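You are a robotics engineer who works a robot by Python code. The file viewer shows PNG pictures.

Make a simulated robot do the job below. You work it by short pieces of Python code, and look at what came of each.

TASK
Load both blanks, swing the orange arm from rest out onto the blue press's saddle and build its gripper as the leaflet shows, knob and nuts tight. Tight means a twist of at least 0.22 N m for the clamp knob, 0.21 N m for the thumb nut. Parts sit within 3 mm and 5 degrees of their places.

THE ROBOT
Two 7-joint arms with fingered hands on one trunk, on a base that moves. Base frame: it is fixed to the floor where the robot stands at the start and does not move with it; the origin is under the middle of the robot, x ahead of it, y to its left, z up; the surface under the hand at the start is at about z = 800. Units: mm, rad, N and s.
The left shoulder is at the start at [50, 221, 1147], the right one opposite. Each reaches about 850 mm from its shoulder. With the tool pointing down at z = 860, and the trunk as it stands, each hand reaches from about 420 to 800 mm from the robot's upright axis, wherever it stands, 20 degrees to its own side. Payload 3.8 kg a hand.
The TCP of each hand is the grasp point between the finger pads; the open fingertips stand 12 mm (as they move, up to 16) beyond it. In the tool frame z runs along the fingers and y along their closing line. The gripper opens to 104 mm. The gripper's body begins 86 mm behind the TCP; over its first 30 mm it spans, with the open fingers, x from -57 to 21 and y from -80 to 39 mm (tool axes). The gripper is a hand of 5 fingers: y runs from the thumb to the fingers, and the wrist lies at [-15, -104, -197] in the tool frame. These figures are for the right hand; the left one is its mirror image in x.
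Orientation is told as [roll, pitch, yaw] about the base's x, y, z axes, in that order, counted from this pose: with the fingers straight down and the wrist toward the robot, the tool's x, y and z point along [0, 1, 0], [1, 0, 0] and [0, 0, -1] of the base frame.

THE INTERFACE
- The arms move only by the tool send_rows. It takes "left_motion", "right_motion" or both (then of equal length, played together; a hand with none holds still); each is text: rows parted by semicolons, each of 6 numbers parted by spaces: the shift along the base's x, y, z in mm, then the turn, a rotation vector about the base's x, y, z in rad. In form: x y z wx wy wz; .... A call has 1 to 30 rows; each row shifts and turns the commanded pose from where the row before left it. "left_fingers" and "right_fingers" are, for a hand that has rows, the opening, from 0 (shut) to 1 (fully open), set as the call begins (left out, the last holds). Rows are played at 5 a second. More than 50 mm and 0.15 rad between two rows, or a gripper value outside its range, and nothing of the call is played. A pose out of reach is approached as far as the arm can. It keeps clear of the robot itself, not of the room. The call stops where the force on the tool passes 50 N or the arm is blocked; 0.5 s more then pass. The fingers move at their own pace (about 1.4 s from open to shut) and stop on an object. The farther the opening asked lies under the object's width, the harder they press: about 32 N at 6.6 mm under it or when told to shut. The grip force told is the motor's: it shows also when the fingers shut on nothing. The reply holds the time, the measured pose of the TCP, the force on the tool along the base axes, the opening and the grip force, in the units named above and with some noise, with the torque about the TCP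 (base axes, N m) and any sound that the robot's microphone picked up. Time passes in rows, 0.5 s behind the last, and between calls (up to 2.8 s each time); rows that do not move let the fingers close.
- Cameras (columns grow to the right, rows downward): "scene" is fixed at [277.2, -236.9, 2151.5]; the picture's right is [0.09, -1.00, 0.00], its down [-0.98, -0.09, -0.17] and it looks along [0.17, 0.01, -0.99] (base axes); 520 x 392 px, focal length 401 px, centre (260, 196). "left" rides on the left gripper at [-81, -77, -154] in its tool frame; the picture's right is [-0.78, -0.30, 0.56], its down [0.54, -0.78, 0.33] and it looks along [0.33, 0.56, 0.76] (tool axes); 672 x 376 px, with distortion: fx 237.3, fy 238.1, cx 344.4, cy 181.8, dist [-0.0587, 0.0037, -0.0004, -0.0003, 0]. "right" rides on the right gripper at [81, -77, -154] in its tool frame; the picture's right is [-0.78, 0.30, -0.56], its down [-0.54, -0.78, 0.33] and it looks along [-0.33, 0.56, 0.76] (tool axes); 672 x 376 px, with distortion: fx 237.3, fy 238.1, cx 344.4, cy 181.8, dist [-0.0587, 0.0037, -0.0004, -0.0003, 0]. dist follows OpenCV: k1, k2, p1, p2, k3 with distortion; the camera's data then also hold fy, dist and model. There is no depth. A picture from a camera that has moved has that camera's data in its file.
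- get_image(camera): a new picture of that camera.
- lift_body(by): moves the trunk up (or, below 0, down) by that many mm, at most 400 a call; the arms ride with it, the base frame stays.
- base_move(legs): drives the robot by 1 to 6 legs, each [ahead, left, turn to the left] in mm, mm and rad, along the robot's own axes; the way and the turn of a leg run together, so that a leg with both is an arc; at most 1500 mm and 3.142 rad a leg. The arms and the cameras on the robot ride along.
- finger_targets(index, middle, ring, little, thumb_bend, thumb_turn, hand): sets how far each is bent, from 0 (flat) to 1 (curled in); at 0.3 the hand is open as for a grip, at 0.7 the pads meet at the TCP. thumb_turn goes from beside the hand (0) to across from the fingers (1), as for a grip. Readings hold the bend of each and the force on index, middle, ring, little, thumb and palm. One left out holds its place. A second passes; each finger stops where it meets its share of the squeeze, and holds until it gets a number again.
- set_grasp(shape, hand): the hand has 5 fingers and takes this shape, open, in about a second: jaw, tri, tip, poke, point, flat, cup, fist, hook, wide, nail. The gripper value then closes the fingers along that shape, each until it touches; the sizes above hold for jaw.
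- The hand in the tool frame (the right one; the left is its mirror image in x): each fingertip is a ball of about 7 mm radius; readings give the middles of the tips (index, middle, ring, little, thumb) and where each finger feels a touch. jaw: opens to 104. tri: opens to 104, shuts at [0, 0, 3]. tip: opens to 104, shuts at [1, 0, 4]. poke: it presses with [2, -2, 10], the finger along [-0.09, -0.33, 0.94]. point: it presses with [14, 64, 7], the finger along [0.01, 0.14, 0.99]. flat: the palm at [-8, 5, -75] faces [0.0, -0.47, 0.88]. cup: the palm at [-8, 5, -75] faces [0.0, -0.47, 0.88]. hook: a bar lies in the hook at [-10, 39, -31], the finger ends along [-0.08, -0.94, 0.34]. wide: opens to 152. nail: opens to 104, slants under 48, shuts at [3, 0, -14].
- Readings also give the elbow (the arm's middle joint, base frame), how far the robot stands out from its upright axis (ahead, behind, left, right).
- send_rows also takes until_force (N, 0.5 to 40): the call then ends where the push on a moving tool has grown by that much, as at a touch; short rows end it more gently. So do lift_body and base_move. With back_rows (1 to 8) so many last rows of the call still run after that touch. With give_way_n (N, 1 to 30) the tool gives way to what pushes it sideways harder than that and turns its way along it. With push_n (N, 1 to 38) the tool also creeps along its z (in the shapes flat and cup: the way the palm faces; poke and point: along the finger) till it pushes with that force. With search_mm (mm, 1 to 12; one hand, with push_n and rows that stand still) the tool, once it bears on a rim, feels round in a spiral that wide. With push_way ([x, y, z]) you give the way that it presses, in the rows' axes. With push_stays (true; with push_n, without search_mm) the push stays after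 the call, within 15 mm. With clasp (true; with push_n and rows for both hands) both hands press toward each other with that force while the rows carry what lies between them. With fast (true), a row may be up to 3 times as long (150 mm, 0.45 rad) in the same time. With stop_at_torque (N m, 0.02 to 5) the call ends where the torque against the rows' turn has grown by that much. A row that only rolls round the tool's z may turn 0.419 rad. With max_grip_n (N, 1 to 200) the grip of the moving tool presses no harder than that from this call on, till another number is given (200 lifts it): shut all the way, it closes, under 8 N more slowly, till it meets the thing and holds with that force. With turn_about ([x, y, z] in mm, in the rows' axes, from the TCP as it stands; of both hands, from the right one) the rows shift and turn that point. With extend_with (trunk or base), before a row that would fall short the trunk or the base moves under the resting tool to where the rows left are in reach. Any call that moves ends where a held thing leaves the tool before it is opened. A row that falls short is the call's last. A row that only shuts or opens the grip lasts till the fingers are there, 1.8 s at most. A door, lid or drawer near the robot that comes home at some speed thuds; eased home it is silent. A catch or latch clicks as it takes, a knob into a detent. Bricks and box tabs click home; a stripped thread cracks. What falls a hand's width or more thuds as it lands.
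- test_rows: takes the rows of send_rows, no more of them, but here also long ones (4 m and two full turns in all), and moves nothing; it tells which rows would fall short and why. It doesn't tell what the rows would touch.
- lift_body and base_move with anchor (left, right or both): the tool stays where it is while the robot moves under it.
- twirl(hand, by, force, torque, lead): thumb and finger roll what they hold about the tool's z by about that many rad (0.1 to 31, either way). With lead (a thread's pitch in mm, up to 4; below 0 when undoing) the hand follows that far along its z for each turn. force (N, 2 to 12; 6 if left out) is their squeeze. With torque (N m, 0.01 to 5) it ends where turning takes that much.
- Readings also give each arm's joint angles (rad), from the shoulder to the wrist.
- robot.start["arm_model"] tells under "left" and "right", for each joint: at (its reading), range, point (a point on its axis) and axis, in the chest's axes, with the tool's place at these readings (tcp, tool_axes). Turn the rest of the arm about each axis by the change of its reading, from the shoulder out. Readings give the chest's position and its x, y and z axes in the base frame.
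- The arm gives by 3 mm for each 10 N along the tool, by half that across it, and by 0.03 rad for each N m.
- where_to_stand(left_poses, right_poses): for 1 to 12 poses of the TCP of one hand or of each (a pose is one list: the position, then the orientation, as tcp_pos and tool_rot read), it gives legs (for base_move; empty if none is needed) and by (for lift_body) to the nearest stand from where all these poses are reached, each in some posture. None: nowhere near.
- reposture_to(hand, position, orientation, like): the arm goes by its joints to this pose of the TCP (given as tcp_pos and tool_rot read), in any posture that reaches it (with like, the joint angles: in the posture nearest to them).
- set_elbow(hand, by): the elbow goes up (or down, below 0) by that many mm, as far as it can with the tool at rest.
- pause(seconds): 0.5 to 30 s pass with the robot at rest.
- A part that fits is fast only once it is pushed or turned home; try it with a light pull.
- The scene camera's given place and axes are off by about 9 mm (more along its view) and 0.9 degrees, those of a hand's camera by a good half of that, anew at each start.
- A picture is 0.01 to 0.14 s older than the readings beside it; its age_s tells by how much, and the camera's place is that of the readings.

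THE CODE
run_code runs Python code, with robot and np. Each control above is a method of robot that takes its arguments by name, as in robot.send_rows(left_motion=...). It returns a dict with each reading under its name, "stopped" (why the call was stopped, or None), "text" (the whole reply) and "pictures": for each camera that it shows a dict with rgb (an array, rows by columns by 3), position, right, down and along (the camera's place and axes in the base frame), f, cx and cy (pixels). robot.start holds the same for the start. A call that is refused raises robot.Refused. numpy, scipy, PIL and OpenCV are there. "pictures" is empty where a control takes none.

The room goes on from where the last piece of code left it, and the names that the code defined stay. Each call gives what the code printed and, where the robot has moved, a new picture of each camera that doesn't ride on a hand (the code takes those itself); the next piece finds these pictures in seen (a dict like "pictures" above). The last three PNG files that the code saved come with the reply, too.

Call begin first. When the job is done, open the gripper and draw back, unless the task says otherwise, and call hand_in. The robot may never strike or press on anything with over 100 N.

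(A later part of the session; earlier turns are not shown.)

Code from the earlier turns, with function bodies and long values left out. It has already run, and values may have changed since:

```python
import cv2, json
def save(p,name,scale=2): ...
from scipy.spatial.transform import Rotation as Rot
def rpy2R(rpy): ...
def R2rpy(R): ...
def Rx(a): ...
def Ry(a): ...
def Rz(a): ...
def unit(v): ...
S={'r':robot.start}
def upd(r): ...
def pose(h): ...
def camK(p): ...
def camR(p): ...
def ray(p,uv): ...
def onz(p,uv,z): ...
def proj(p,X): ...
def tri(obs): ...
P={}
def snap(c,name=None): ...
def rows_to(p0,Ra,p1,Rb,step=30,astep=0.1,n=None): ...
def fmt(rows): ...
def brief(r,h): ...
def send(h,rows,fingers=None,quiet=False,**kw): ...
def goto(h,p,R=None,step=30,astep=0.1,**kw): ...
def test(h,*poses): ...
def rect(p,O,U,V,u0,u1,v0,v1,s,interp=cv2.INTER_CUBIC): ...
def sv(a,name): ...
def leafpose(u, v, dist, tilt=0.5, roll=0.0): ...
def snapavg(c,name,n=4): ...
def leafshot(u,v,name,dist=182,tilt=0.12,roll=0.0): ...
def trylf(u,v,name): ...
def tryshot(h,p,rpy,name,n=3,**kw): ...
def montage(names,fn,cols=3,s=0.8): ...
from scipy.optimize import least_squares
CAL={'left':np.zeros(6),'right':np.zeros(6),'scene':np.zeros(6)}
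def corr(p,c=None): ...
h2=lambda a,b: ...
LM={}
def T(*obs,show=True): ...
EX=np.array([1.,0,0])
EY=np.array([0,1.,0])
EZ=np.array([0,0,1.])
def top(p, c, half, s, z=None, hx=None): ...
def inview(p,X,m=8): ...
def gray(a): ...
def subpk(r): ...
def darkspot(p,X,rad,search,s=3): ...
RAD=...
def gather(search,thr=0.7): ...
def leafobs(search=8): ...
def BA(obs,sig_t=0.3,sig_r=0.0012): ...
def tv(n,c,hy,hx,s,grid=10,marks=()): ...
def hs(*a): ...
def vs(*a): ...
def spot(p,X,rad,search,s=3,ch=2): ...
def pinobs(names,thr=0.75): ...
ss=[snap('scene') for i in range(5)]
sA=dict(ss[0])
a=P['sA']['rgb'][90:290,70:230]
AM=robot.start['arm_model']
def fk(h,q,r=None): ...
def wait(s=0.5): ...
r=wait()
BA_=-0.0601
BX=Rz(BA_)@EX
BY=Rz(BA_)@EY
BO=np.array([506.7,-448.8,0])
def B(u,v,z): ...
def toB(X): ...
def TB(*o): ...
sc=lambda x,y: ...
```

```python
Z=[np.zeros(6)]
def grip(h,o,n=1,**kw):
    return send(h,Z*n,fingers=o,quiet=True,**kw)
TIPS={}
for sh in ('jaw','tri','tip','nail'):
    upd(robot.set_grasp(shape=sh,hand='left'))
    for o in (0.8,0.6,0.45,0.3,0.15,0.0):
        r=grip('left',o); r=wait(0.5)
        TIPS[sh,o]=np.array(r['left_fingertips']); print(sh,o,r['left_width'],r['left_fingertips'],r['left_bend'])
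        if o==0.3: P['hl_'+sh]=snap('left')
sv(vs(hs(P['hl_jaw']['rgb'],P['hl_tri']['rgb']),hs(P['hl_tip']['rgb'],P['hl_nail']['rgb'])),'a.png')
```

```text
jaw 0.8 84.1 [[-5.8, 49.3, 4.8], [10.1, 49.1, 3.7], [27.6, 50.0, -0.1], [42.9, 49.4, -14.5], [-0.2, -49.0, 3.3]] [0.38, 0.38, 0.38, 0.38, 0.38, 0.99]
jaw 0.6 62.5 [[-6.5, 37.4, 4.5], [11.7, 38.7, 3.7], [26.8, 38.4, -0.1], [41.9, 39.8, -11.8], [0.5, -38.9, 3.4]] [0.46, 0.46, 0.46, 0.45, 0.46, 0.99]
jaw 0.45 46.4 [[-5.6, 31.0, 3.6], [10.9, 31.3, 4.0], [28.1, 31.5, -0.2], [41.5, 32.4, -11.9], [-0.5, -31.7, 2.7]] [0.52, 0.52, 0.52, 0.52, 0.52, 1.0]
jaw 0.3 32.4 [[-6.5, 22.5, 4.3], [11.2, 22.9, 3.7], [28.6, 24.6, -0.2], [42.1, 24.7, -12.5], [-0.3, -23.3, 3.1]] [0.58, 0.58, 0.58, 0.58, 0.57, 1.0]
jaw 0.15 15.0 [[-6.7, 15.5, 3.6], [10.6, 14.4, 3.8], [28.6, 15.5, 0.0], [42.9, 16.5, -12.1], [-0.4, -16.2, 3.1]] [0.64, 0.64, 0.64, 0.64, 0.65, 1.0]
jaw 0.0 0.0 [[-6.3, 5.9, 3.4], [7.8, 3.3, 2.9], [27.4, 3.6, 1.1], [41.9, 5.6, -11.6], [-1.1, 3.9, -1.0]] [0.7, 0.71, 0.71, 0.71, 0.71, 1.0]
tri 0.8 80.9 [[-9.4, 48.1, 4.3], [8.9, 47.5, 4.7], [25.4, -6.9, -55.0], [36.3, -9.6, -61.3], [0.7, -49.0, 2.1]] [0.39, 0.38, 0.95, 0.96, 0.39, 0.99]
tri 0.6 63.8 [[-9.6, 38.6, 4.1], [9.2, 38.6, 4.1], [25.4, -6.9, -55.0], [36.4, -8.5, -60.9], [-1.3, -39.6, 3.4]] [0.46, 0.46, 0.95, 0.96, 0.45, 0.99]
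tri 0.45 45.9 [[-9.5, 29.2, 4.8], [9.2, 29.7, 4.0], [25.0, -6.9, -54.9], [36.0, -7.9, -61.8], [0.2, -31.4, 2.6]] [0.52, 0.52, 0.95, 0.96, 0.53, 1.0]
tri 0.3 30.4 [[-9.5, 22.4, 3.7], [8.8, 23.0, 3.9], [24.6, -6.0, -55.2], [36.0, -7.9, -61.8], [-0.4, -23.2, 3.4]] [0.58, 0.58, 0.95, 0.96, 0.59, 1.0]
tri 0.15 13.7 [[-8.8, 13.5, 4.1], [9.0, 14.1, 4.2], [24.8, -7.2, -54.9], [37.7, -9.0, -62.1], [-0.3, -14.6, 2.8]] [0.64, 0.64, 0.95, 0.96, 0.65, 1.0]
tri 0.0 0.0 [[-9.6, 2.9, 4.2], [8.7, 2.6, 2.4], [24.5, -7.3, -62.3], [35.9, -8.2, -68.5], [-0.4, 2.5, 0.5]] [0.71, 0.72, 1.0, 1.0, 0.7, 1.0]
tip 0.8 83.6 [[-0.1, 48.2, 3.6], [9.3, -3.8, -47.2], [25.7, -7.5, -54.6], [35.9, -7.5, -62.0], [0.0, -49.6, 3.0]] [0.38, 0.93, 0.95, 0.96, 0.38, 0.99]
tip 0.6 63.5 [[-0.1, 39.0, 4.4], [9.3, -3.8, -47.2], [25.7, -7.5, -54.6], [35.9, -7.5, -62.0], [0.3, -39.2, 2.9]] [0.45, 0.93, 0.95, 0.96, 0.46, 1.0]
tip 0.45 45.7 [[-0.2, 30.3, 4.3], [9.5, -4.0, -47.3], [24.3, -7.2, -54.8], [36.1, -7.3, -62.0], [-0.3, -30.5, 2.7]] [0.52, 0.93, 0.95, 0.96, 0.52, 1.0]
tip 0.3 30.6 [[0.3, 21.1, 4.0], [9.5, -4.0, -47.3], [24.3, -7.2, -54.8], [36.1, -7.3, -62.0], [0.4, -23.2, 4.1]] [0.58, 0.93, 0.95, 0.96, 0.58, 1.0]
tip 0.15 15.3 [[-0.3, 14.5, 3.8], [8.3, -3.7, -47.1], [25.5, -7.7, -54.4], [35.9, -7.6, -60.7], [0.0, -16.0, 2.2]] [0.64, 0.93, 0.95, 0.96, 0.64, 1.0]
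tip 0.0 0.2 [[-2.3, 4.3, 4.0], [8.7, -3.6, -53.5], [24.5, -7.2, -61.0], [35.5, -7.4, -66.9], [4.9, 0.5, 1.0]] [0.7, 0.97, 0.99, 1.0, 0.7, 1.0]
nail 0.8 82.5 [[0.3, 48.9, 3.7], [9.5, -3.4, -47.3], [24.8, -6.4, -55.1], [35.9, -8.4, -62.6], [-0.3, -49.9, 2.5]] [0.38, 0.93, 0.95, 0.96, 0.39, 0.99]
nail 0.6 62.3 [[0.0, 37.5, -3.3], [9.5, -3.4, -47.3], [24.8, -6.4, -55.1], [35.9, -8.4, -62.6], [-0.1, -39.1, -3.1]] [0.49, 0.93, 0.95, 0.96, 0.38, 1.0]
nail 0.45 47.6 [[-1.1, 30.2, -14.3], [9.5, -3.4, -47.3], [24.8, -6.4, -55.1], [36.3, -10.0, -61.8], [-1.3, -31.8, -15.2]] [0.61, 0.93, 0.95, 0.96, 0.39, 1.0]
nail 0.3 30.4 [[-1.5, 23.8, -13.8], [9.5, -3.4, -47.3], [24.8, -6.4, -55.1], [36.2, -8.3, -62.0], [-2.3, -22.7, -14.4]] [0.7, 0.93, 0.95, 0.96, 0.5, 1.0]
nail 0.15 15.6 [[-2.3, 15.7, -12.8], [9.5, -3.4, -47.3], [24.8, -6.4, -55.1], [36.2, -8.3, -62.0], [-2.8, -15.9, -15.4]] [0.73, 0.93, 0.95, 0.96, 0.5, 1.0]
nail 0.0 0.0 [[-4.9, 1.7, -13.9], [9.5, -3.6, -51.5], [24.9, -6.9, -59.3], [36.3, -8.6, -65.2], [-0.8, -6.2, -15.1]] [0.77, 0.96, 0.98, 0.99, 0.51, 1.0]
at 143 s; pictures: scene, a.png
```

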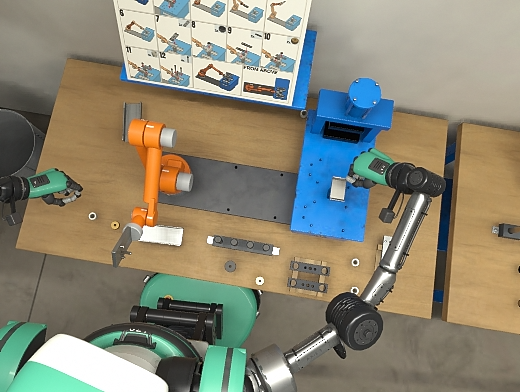

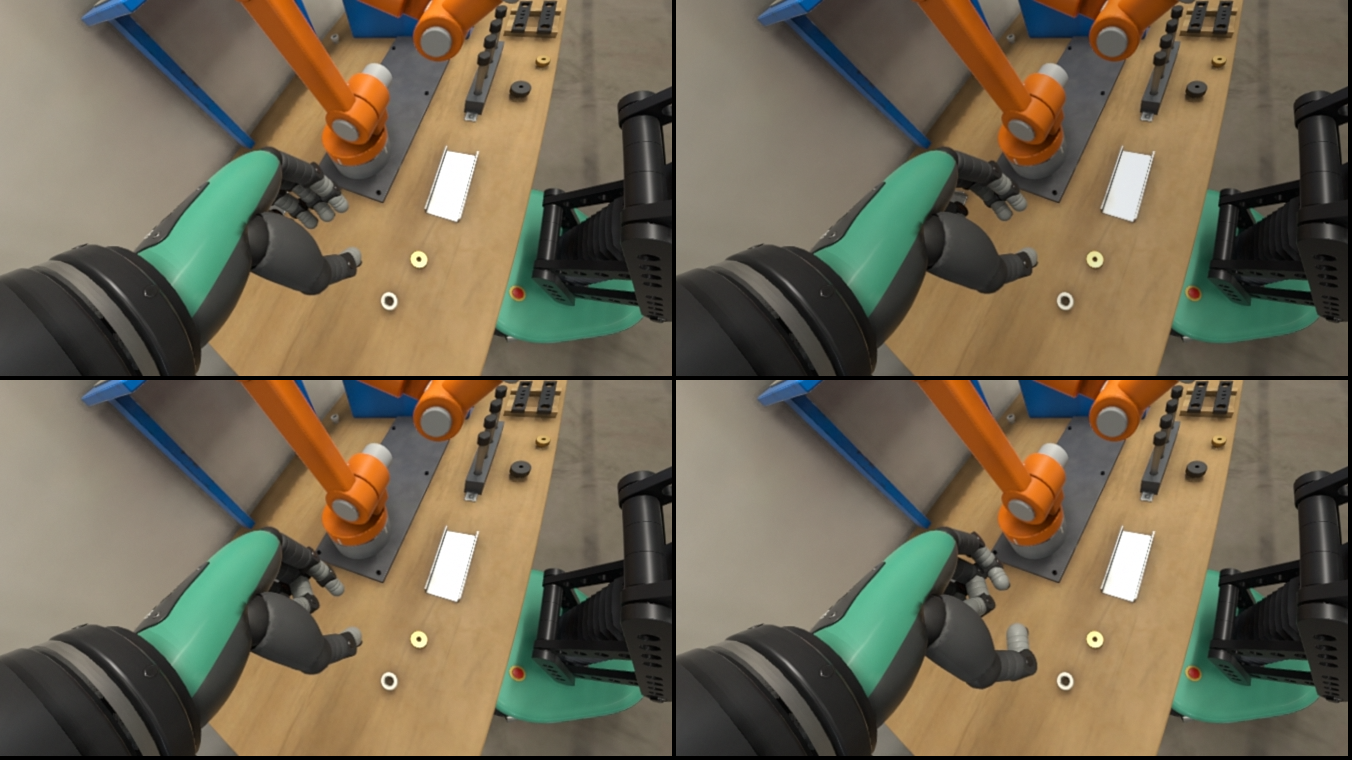

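```python
BOX={'table':([-317,-405,760],[374,990,800]),'wall':([380,-2000,0],[600,2000,2500]),'bed':([-124,-106,800],[250,106,974]),
 'frame':([168,-98,974],[242,98,1155]),'cyl':([163,-42,1155],[247,42,1265]),'saddle':([-31,-20,1048],[31,20,1069]),'post':([-17,-17,974],[17,17,1050]),
 'shelf':([157,135,1185],[380,613,1260]),'leaf1':([185,135,1260],[380,613,1350]),'leaf2':([235,135,1350],[380,613,1500]),'leg1':([325,170,800],[355,200,1190]),'leg2':([325,568,800],[355,598,1190]),
 'rack':([-200,135,800],[-168,353,921]),'plate':([-87,100,800],[87,600,810]),'table2':([-317,-1500,760],[374,-440,800])}
CAPS={'o_tur':([0,520,810],[0,520,900],60),'o_sh':([-30,560,950],[-30,450,950],42),'o_up':([-30,540,950],[31,540,1182],30),'o_el':([31,555,1182],[31,460,1182],38),
 'o_fore':([31,500,1182],[-167,500,1089],22),'o_wr':([-167,535,1089],[-167,485,1089],30),'o_pl':([-167,520,1089],[-250,520,1235],32)}
def envdist(X):
    Xb=toB(X); D={}
    for k,(lo,hi) in BOX.items():
        d=np.maximum(np.array(lo)-Xb,Xb-np.array(hi)); D[k]=np.linalg.norm(np.maximum(d,0),axis=-1)+np.minimum(d.max(-1),0)
    for k,(a,b,r_) in CAPS.items():
        a=np.array(a,float);b=np.array(b,float); t=np.clip(((Xb-a)@(b-a))/((b-a)@(b-a)),0,1); D[k]=np.linalg.norm(Xb-a-t[...,None]*(b-a),axis=-1)-r_
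    return D
def seg(a,b,ra,rb,name,n=5): return [(np.array(a)+(np.array(b)-np.array(a))*t,ra+(rb-ra)*t,name) for t in np.linspace(0,1,n)]
def handspheres(h,w=40,shape='tip'):
    s=[];y=w/2+7.5
    xs={'tip':[0],'tri':[9,-9],'jaw':[6,-11,-28,-43]}[shape]
    for x in xs:
        s+=seg([x,y,-18],[x,y*0.75+20,-40],9,11,'finger',3)+seg([x,y*0.75+20,-40],[x,22,-85],11,14,'finger',4)
    for x in (-11,-28,-44): s+=seg([x,25,-40],[x,22,-85],12,14,'knuckle',3)
    s+=seg([0,-y,-18],[2,-y*0.5-28,-45],10,14,'thumb',3)+seg([2,-y*0.5-28,-45],[2,-35,-95],16,22,'thumb',3)
    for x in (0,-35): s+=seg([x,12,-90],[x*0.6-5,-45,-135],22,32,'palm',4)
    s+=seg([-15,-55,-148],[-15,-104,-197],42,50,'wrist',4)
    s+=seg([81,-77,-154],[81,-90,-172],25,22,'cam',2)+seg([75,-92,-175],[10,-80,-172],12,12,'cam',4)
    C=np.array([a[0] for a in s],float)
    if h=='left': C[:,0]*=-1
    return C,np.array([a[1] for a in s]),[a[2] for a in s]
def clear(h,p,R,elbow=None,sh=None,w=40,shape='tip',k=3,skip=()):
    C,rad,nm=handspheres(h,w,shape); X=p+C@R.T
    if elbow is not None:
        wr=p+R@np.array([-15 if h=='right' else 15,-104,-197.])
        s=seg(wr,elbow,38,42,'fore',9)+[(np.array(elbow),62,'elbow')]
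        if sh is not None: s+=seg(elbow,sh,50,60,'upper',6)
        X=np.vstack([X,[a[0] for a in s]]); rad=np.r_[rad,[a[1] for a in s]]; nm=nm+[a[2] for a in s]
    D=envdist(X); out=[]
    for kk,d in D.items():
        if kk in skip: continue
        d=d-rad
        if kk in('table','plate','bed'): d=d+np.array([15 if n in('finger','thumb','knuckle') else 0 for n in nm])*(X[:,2]>BOX[kk][1][2])
        i=d.argmin(); out.append((round(float(d[i])),kk,nm[i]))
    return sorted(out)[:k]
def clear_now(h,**kw):
    r=S['r']; p,R=pose(h); _,_,pts,_=fk(h,r[h+'_joint angles'])
    return clear(h,p,R,pts[3],pts[1],**kw)
def ik(h,p,R,q0,r=None,iters=60,qref=None):
    q=np.array(q0,float); lim=np.array(AM[h]['range']); lo=lim[:,0]+0.02; hi=lim[:,1]-0.02
    for it in range(iters):
        t,Rt,pts,axs=fk(h,q,r)
        e=np.r_[(p-t)/300,Rot.from_matrix(R@Rt.T).as_rotvec()]
        if np.abs(e).max()<3e-4: return q,pts,True
        J=np.vstack([np.cross(axs,t-pts).T/300,axs.T])
        free=np.ones(7,bool)
        for _ in range(3):
            Jf=J*free; dq=Jf.T@np.linalg.solve(Jf@Jf.T+0.002*np.eye(6),e)
            bad=((q+dq<lo)&(dq<0)&(q<lo+1e-3))|((q+dq>hi)&(dq>0)&(q>hi-1e-3))
            if not bad.any(): break
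            free&=~bad
        q=np.clip(q+dq*min(1,0.4/max(np.abs(dq).max(),1e-9)),lo,hi)
    return q,pts,False
print(clear_now('left'),clear_now('right'))
upd(robot.set_grasp(shape='tri',hand='left'))
goto('left',[480,320,1250],rpy2R([0,0,-0.8]))
goto('right',[480,-480,1330],rpy2R([0,0,0.3]))
print(clear_now('left'),clear_now('right'))
CH=[(S['r']['chest position'],S['r']['chest axes'])]
for d in (-150,-70):
    r=upd(robot.lift_body(by=d)); print(r['chest position'],r['chest axes'][0],r['trunk travel left (down, up)'],r['stopped']); CH.append((r['chest position'],r['chest axes']))
    print(pose('left')[0],pose('right')[0],clear_now('left'),clear_now('right'))
```

```text
[(135, 'o_wr', 'finger'), (147, 'o_pl', 'finger'), (156, 'o_up', 'finger')] [(85, 'cyl', 'knuckle'), (90, 'saddle', 'finger'), (97, 'frame', 'knuckle')]
t=148.1 left pos [478.6, 319.5, 1251.5] rot [-0.004, 0.0, -0.802] F [-0.3, -0.5, 0.2] M [0.01, 0.01, 0.02] w 97.0 g 0.0 stop: None left joints allow a turn about the tool's z of=[1.222, -3.142]
t=150.0 right pos [480.6, -475.4, 1330.9] rot [-0.002, -0.004, 0.3] F [-0.5, -0.2, -0.1] M [-0.01, 0.0, 0.02] w 0.0 g 0.0 stop: None right joints allow a turn about the tool's z of=[2.443, -0.873]
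[(178, 'o_el', 'finger'), (198, 'o_up', 'finger'), (222, 'o_pl', 'upper')] [(172, 'cyl', 'knuckle'), (217, 'leaf1', 'finger'), (224, 'shelf', 'finger')]
[8.1, 0.9, 1158.7] [0.991, 0.0, -0.1341] [-230.0, 226.0] None
[ 478.9  320.5 1103. ] [ 480.6 -478.8 1182.2] [(153, 'o_el', 'finger'), (167, 'o_up', 'finger'), (191, 'o_pl', 'cam')] [(122, 'saddle', 'finger'), (138, 'cyl', 'knuckle'), (141, 'post', 'finger')]
[35.8, 0.4, 1084.0] [0.9743, 0.0, -0.2253] [-160.0, 296.0] None
[ 479.8  320.5 1033.7] [ 480.1 -479.8 1110.9] [(157, 'table', 'elbow'), (163, 'o_up', 'finger'), (164, 'o_sh', 'finger')] [(51, 'saddle', 'finger'), (70, 'post', 'finger'), (134, 'bed', 'elbow')]
at 154 s; pictures: scene
```

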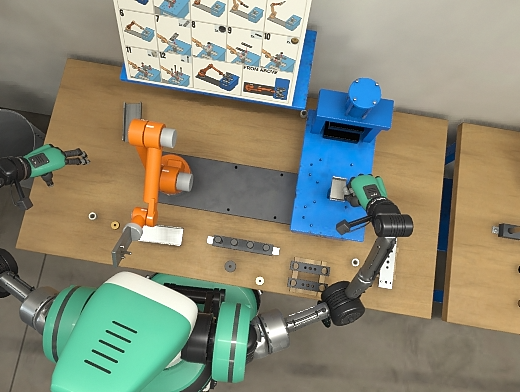

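```python
sB=snapavg('scene','sB')
cr=lambda a: cv2.resize(a[190:340,60:220],None,fx=5,fy=5,interpolation=cv2.INTER_CUBIC)
sv(hs(cr(sA['rgb']),cr(sB['rgb'])),'a.png')
p=snapavg('left','Lx'); q=snapavg('right','Rx'); sv(vs(p['rgb'],q['rgb']),'b.png')
```

```text
at 157 s; pictures: a.png, b.png
```

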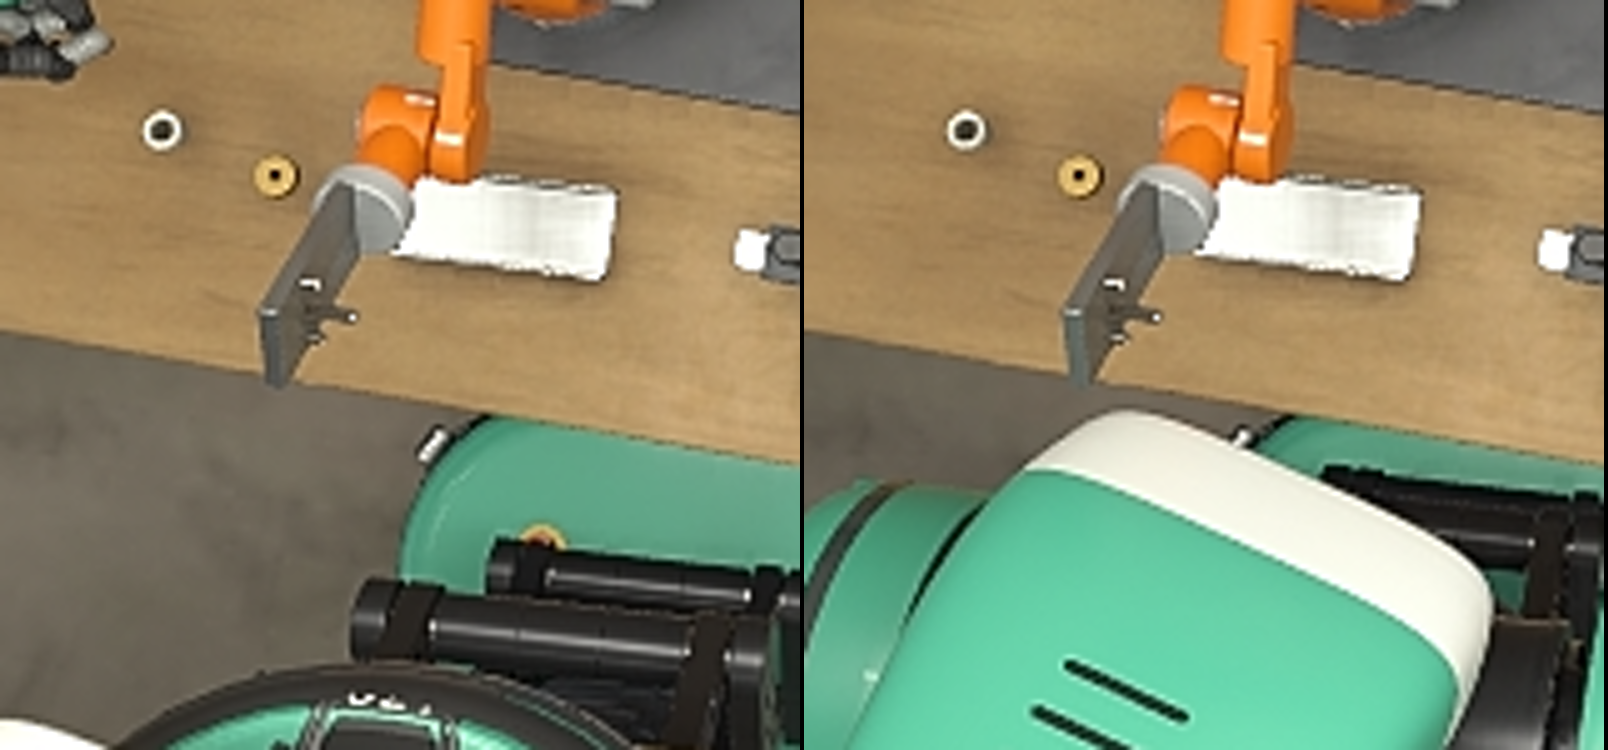

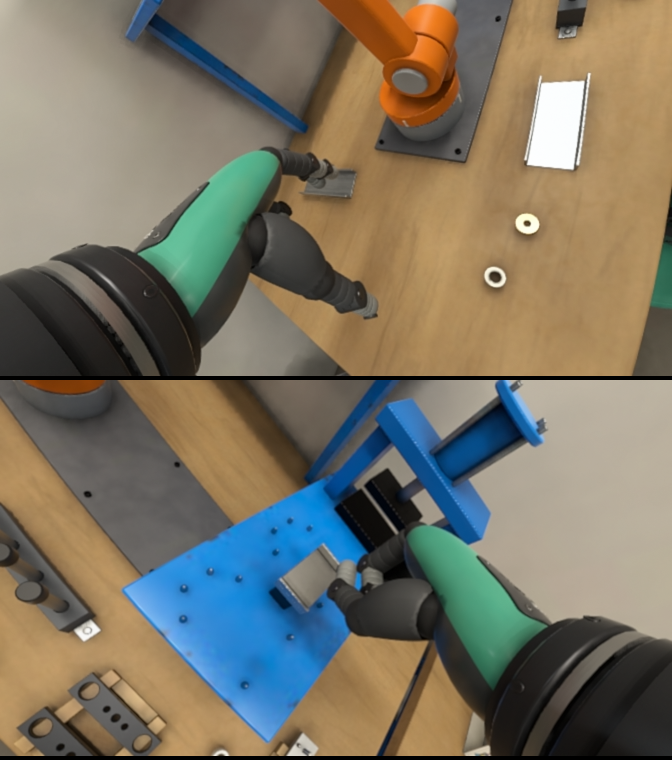

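```python
goto('right',[460,-500,1200],rpy2R([0,0,0.3]))
for pp,R_ in [([470,-420,1230],Rx(0.9)@rpy2R([0,0,1.5])),([450,-400,1230],Rx(0.7)@rpy2R([0,0,1.3])),([450,-400,1230],Rx(0.5)@rpy2R([0,0,1.6]))]:
    print(clear('right',np.array(pp,float),R_))
    p=tryshot('right',pp,R_,'Rbody')
    if p: save(p,'a.png'); break
```

```text
t=159.9 right pos [461.4, -499.6, 1198.2] rot [-0.002, 0.004, 0.299] F [0.6, 0.4, 0.2] M [-0.02, 0.01, 0.0] w 0.0 g 0.0 stop: None right joints allow a turn about the tool's z of=[1.396, -0.524]
[(141, 'saddle', 'thumb'), (142, 'cyl', 'palm'), (161, 'post', 'thumb')]
t=163.4 right pos [469.0, -422.8, 1229.7] rot [0.106, -0.871, 1.407] F [-0.2, -0.5, -0.6] M [-0.01, 0.01, 0.0] w 0.0 g 0.0 stop: None right joints allow a turn about the tool's z of=[2.443, 0.0]
   elbow [230.1, -463.5, 1131.2]
at 164 s; pictures: scene, a.png
```

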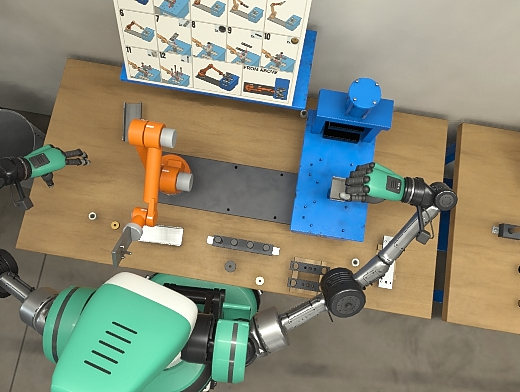

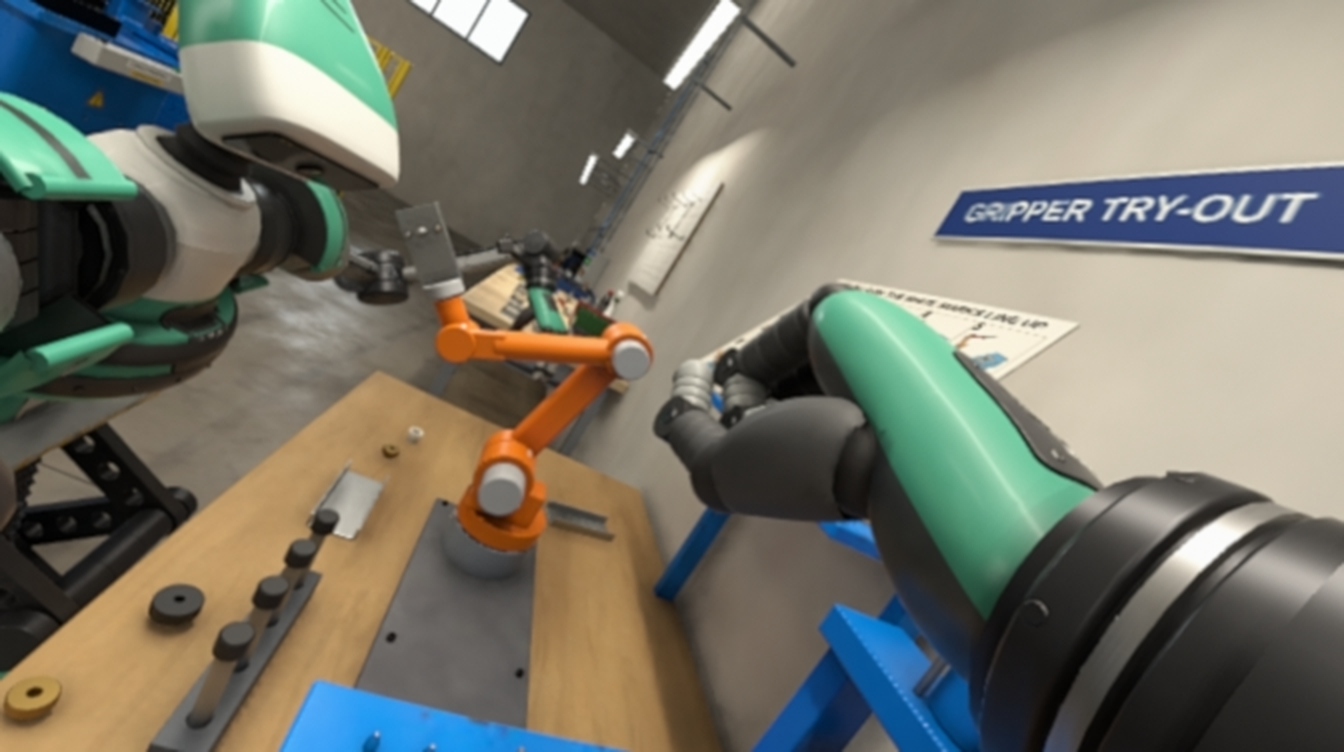

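```python
s2x=lambda x,y:('sB',(2*x,2*y))
print('head front-left'); TB(('Rbody',(398,182)),s2x(123.2,272))
print('head front-right'); TB(('Rbody',(250,100)),s2x(197,308))
print('plate tip'); TB(('Rbody',(396,210)),s2x(116.5,267)); TB(('Rbody',(440,201)),s2x(115.5,252))
print('stud tip'); TB(('Rbody',(423,231)),s2x(130.5,253.5))
print('wrist R face'); TB(('Rbody',(455,343)),('R5',(803,130)))
print('elbow motor'); TB(('Rbody',(631,359)),('R5',(1061,304)))
print('shoulder motor'); TB(('Rbody',(500,490)),('R3',(503,62)))
print('scissor'); TB(('Rbody',(180,505)),('Rbody',(180,505)),s2x(160,285))
print(S['r']['chest position'],S['r']['stands out'])
```

```text
head front-left
   [ 229.     53.79 1227.99] bench [-307.39  485.01 1227.99] 0.6
head front-right
   [ 162.87 -126.46 1239.12] bench [-362.57  301.1  1239.12] 4.3
plate tip
   [ 236.19   81.41 1195.32] bench [-301.87  513.   1195.32] 0.1
   [ 272.12   77.21 1231.99] bench [-265.75  510.97 1231.99] 0.9
stud tip
   [ 273.66   55.37 1192.34] bench [-262.9   489.27 1192.34] 1.4
wrist R face
   [ 370.19   32.21 1092.53] bench [-165.16  471.94 1092.53] 0.9
elbow motor
   [ 550.82  -37.49 1191.57] bench [  19.34  413.22 1191.57] 1.4
shoulder motor
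   [496.37 -26.1  961.2 ] bench [-35.7  421.31 961.2 ] 1.9
scissor
   [168.38  79.15 719.63] bench [-369.42  506.67  719.63] 1.9
[36.9, 0.2, 1084.2] [545.0, 316.0, 559.0, 682.0]
at 164 s; pictures: none, as the robot has not moved
```

```python
CAPS['o_pl']=([-167,512,1089],[-275,512,1205],32)
goto('right',[440,-500,1230],rpy2R([0,0,0.3]))
r=upd(robot.lift_body(by=130)); print(r['chest position'],r['stopped']); CH.append((r['chest position'],r['chest axes']))
print(pose('left')[0],pose('right')[0],r['left_elbow'],r['right_elbow'])
r=upd(robot.base_move(legs=[[-20,260,0],[0,0,-0.5]])); print(r['stopped'],r['robot x, y, heading'],r['chest position'],r['chest axes'])
print(pose('left')[0],pose('right')[0],clear_now('left'),clear_now('right'))
wait(); p=snapavg('left','L11'); save(p,'a.png')
def check(n,keys=None,search=10):
    p=corr(n); out=[]
    for k in keys or list(RAD)+[f'pin{i}' for i in range(12)]:
        if not inview(p,LM[k]): continue
        o,d=ray(p,proj(p,LM[k]))
        if d[2]>-0.45: continue
        mx,X=spot(p,LM[k],4.3,min(search,8)) if k.startswith('pin') else darkspot(p,LM[k],RAD[k],search)
        if mx>0.75: out.append((k,np.round((X-LM[k])[:2],1)))
    print(n,'seen - map:',out); return out
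check('L11')
```

```text
t=169.4 right pos [441.3, -499.0, 1229.8] rot [0.002, -0.003, 0.303] F [0.3, 0.0, 0.2] M [0.01, -0.01, 0.03] w 0.0 g 0.2 stop: None right joints allow a turn about the tool's z of=[1.222, -0.524]
[-8.6, 0.3, 1220.1] None
[ 479.8  320.4 1162. ] [ 440.  -498.  1358.4] [179.9, 462.9, 1140.7] [175.3, -468.2, 1283.2]
None [-22.7, 256.4, -0.502] [-27.3, 262.3, 1220.3] [[0.8738, -0.4807, -0.0734], [0.482, 0.8762, -0.0004], [0.0645, -0.035, 0.9973]]
[ 554.7  306.8 1162.2] [ 125.3 -392.2 1360. ] [(117, 'o_el', 'finger'), (140, 'o_up', 'finger'), (159, 'shelf', 'knuckle')] [(272, 'o_pl', 'upper'), (396, 'o_wr', 'upper'), (405, 'o_fore', 'upper')]
L11 seen - map: [('b1', array([-0.3, -0.5])), ('b2', array([-0.3, -0.7])), ('b4', array([ 0.4, -1. ])), ('b5', array([ 1. , -2.4])), ('b6', array([ 0.6, -1.7])), ('nutL', array([-0.4, -0.8])), ('knob', array([ 0.3, -0.7]))]
at 176 s; pictures: scene, a.png
```

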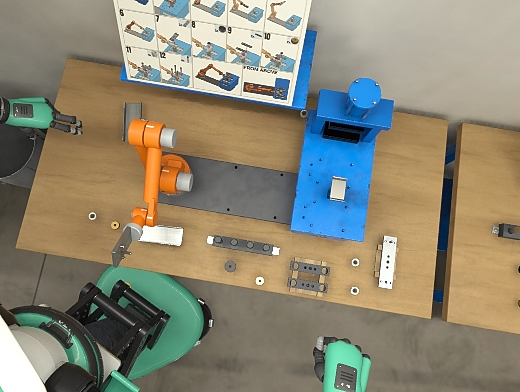

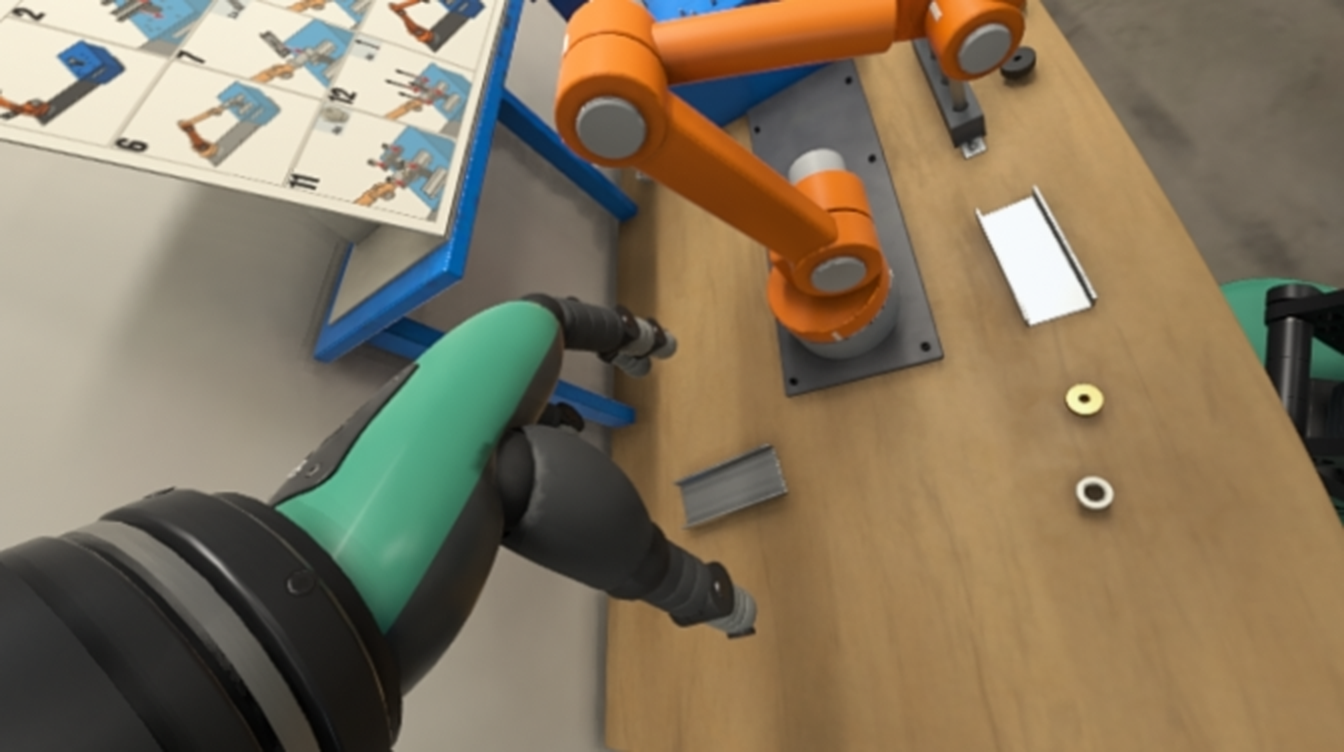

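```python
def headclear():
    r=S['r']; pc=np.array(r['chest position']); Rc=np.array(r['chest axes']).T
    pts=[pc+Rc@np.array([130*np.cos(a),130*np.sin(a),z]) for a in np.linspace(-1.3,1.3,7) for z in (215,300)]+[pc+Rc@np.array([60,y,z]) for y in(-80,0,80) for z in (-150,0)]
    D=envdist(np.array(pts)); return sorted([(round(float(d.min()-65)),k) for k,d in D.items()])[:2]
print(headclear())
r=upd(robot.lift_body(by=-110)); print(r['chest position'],r['stopped'],headclear())
yaw2=-np.pi/2+0.12
Rb2=rpy2R([0,0,yaw2])
test('left',([703,237,900],Rb2),([703,237,811],Rb2))
print(clear('left',np.array([703,237,811.]),Rb2,w=85,shape='tri'))
grip('left',0.85)
goto('left',[690,250,1000],Rb2); print(clear_now('left'))
wait(); p=snapavg('left','L12')
goto('left',[703,237,880],Rb2); print(clear_now('left'))
wait(); p=snapavg('left','L13'); save(p,'a.png')
sv(hs(*[tv(n,[728,240,816],60,90,4) for n in ('L12','L13','L7')]),'b.png')
```

```text
[(187, 'o_pl'), (257, 'table')]
[3.2, 243.5, 1105.8] None [(66, 'o_pl'), (157, 'table')]
every row is in reach
left fingertips at the last pose, as now bent (base frame): [[701.0, 177.0, 805.0], [719.0, 178.0, 804.0], [727.0, 245.0, 863.0], [738.0, 247.0, 870.0], [696.0, 294.0, 806.0]]
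[(34, 'table', 'thumb'), (90, 'plate', 'finger'), (125, 'o_tur', 'finger')]
t=182.0 left pos [690.0, 250.1, 999.4] rot [-0.003, 0.005, -1.451] F [-0.5, 0.0, -0.5] M [0.0, -0.02, -0.01] w 86.7 g 0.0 stop: None left joints allow a turn about the tool's z of=[0.524, -3.142]
[(106, 'shelf', 'palm'), (143, 'o_el', 'palm'), (151, 'leaf1', 'wrist')]
t=184.1 left pos [701.5, 238.2, 882.3] rot [-0.002, -0.004, -1.449] F [-0.3, 0.1, -0.6] M [0.03, 0.02, -0.02] w 86.7 g 0.0 stop: None left joints allow a turn about the tool's z of=[0.524, -2.967]
[(105, 'table', 'thumb'), (137, 'leg2', 'knuckle'), (141, 'plate', 'finger')]
at 185 s; pictures: scene, a.png, b.png
```

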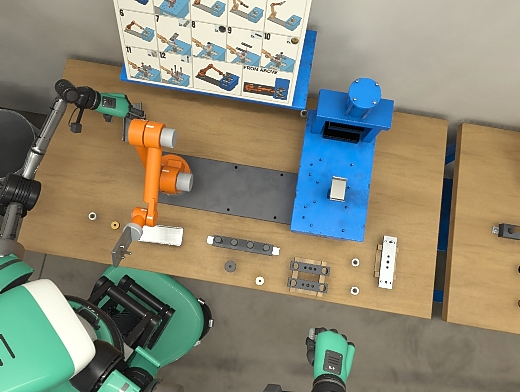

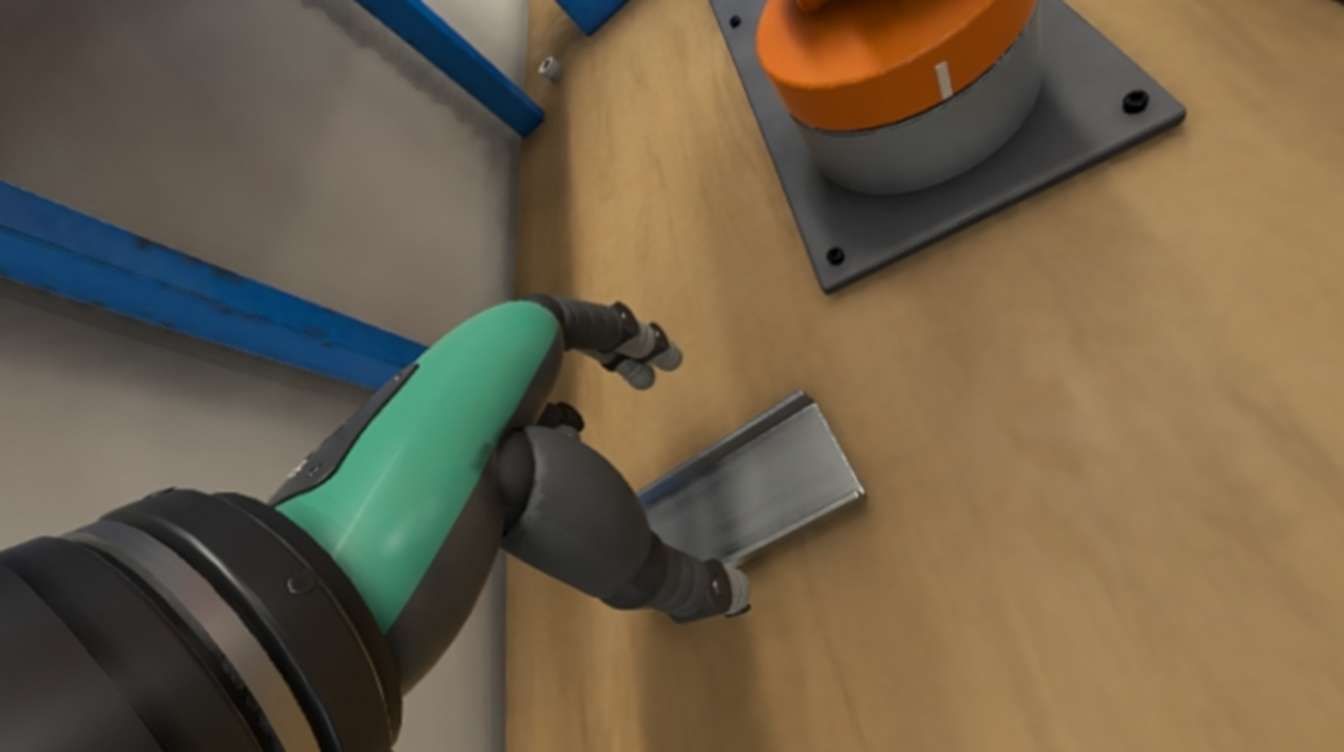

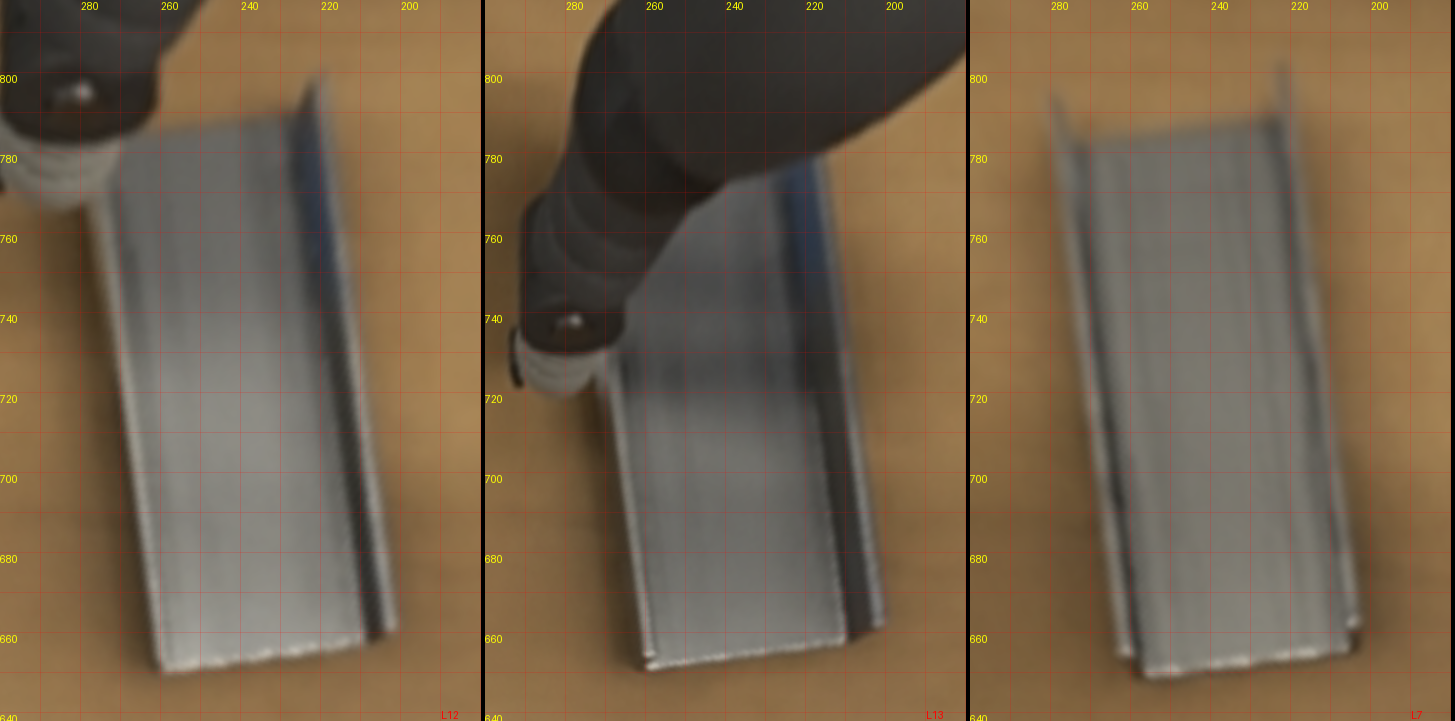

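```python
def err(h,p,R):
    p0,Ra=pose(h); return np.array(p)-p0, Rot.from_matrix(R@Ra.T).as_rotvec()
def precise(h,p,R,n=3,tol=0.5,atol=0.004,quiet=False,**kw):
    p=np.array(p,float)
    r=goto(h,p,R,quiet=True,**kw)
    if r['stopped']: return r
    for i in range(n):
        wait(0.5); d,w=err(h,p,R)
        if np.abs(d).max()<tol and np.abs(w).max()<atol: break
        if np.abs(d).max()>8: print('large error',d); break
        r=send(h,[np.r_[d,w]],quiet=True)
    else: wait(0.5)
    d,w=err(h,p,R)
    if not quiet: print(h,'at',pose(h)[0],'err',d,w*1000,'F',S['r'].get(h+'_mean force'))
    return S['r']
def fing(h):
    r=S['r']; print(h,'w',r[h+'_width'],'g',r[h+'_grasp_force'],'ff',r[h+'_finger forces'],'tips',[t for t in r[h+'_fingertips'] if t[2]>-35],'F',r.get(h+'_mean force',r[h+'_force']),'M',r[h+'_moment'],*[f'{k}={v}' for k,v in r.items() if k.startswith(h) and k not in robot.start and 'mean force' not in k and 'joints allow' not in k])
Rb2=rpy2R([0,0,-np.pi/2+0.133])
grip('left',0.78)
precise('left',[702.6,237.7,828],Rb2)
r=send('left',[np.r_[0,0,-1.5,0,0,0]]*14,until_force=3); wait(); fing('left'); print(pose('left')[0])
```

```text
left at [703.4 236.3 827.4] err [-0.8  1.4  0.6] [-1.39  2.84 -2.79] F [0.08, 0.05, -0.13]
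t=193.8 left pos [704.1, 236.2, 811.6] rot [0.003, 0.001, -1.434] F [0.8, 0.5, 2.0] M [-0.09, -0.06, 0.01] w 79.8 g 0.0 stop: stopped in row 14 (left hand): the force on the tool changed by as much as was asked; the commanded pose now lies on the row's line, as far along as the tool got left_touch=[None, [9.9, 47.6, 11.6], None, None, None] left joints allow a turn about the tool's z of=[0.349, -2.967] stopped in row 14 (left hand)=the force on the tool changed by as much as was asked; the commanded pose now lies on the row's line, as far along as the tool got
left w 79.8 g 0.0 ff [0.2, 2.2, 0.0, 0.0, 0.0, 0.0] tips [[-8.8, 48.0, 3.5], [9.3, 47.3, 3.8], [-0.3, -48.1, 2.8]] F [-0.33, 0.22, 2.4] M [-0.08, -0.04, 0.0] left_touch=[None, [10.5, 47.7, 12.0], None, None, None]
[704.1 236.3 811.5]
at 194 s; pictures: scene
```

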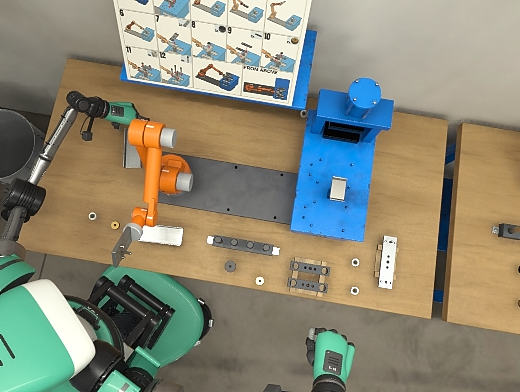

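```python
send('left',[np.r_[-0.8,1.0,2.0,0,0,0]]); 
grip('left',0.62); r=grip('left',0.45,n=3); wait(); fing('left'); print(pose('left')[0])
send('left',[np.r_[0,0,4,0,0,0]]*5); wait(1); fing('left')
p=snapavg('left','L14'); save(p,'a.png')
```

```text
t=195.5 left pos [702.8, 237.4, 814.1] rot [0.001, 0.003, -1.434] F [-0.5, -0.3, -0.4] M [0.02, -0.01, -0.02] w 80.2 g 0.0 stop: None left joints allow a turn about the tool's z of=[0.349, -2.967]
t=198.1 left pos [702.7, 237.4, 814.0] rot [0.004, 0.001, -1.434] F [0.4, 0.1, -0.9] M [0.02, 0.02, 0.03] w 45.6 g 0.0 stop: stopped in row 2 (left hand): the held thing left the tool; the commanded pose is now the measured one left_mean force=[0.19, -0.18, -0.25] right_mean force=[0.09, 0.03, -0.19] left joints allow a turn about the tool's z of=[0.349, -2.967] stopped in row 2 (left hand)=the held thing left the tool; the commanded pose is now the measured one
left w 47.7 g 0.2 ff [0.0, 0.0, 0.0, 0.0, 0.0, 0.0] tips [[-9.4, 31.4, 4.1], [9.3, 30.3, 3.7], [-0.1, -31.7, 2.7]] F [-0.2, -0.16, -0.25] M [0.0, 0.02, -0.01]
[702.8 237.5 814. ]
t=199.9 left pos [702.7, 236.4, 834.5] rot [0.006, 0.001, -1.434] F [0.1, 0.2, 0.0] M [-0.01, -0.02, 0.01] w 47.7 g 0.0 stop: None left joints allow a turn about the tool's z of=[0.524, -2.967]
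left w 47.7 g 0.1 ff [0.0, 0.1, 0.0, 0.0, 0.0, 0.0] tips [[-9.4, 31.4, 4.1], [9.3, 30.3, 3.7], [-0.1, -31.7, 2.7]] F [-0.03, -0.21, 0.08] M [-0.03, -0.01, 0.0]
at 201 s; pictures: scene, a.png
```

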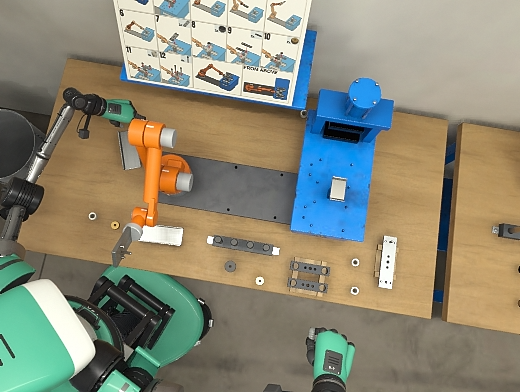

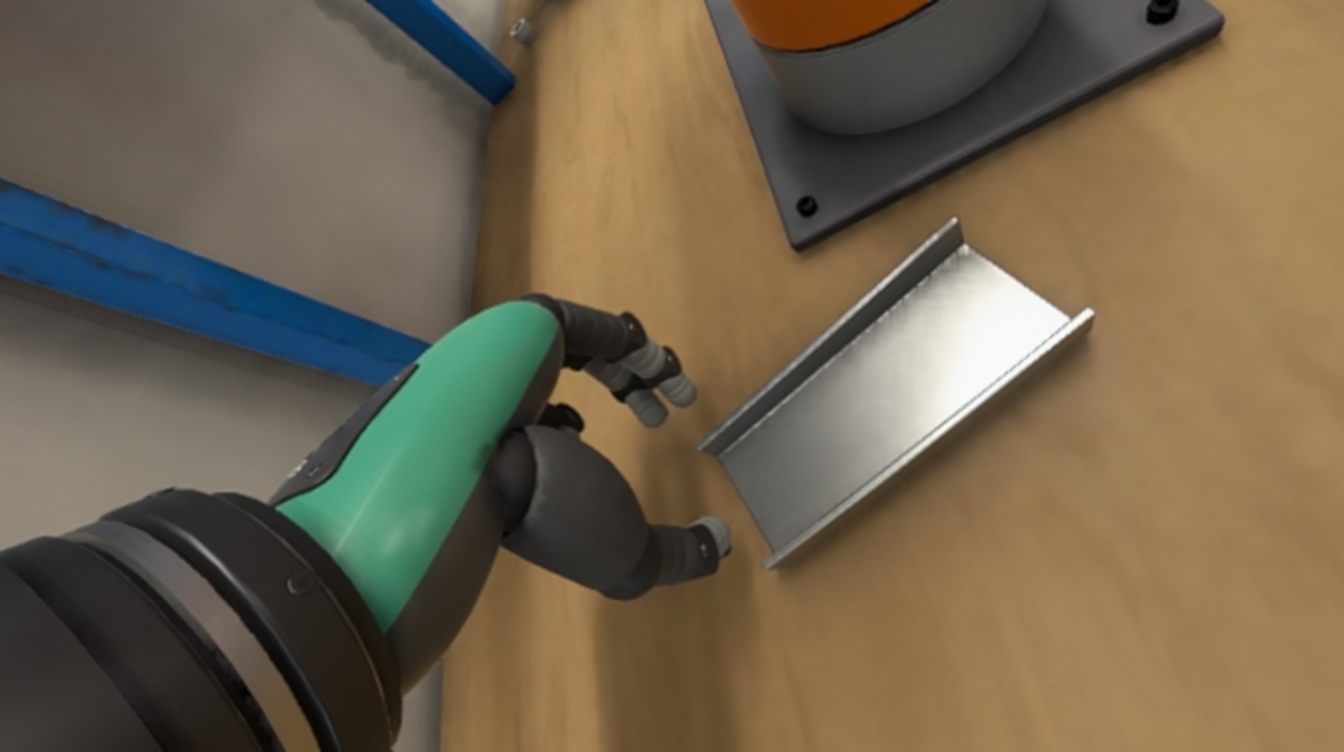

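```python
goto('left',[640,240,880],Rb2); print(clear_now('left')); wait(); p=snapavg('left','L15'); save(p,'a.png')
sv(hs(*[tv(n,[630,240,816],70,100,4) for n in ('L14','L15')]),'b.png')
```

```text
t=202.0 left pos [638.9, 241.6, 880.9] rot [0.006, 0.001, -1.436] F [0.5, -0.4, -0.5] M [0.01, -0.01, 0.02] w 47.7 g 0.1 stop: None left joints allow a turn about the tool's z of=[1.222, -3.84]
[(99, 'o_tur', 'finger'), (99, 'table', 'elbow'), (110, 'o_sh', 'finger')]
at 202 s; pictures: scene, a.png, b.png
```

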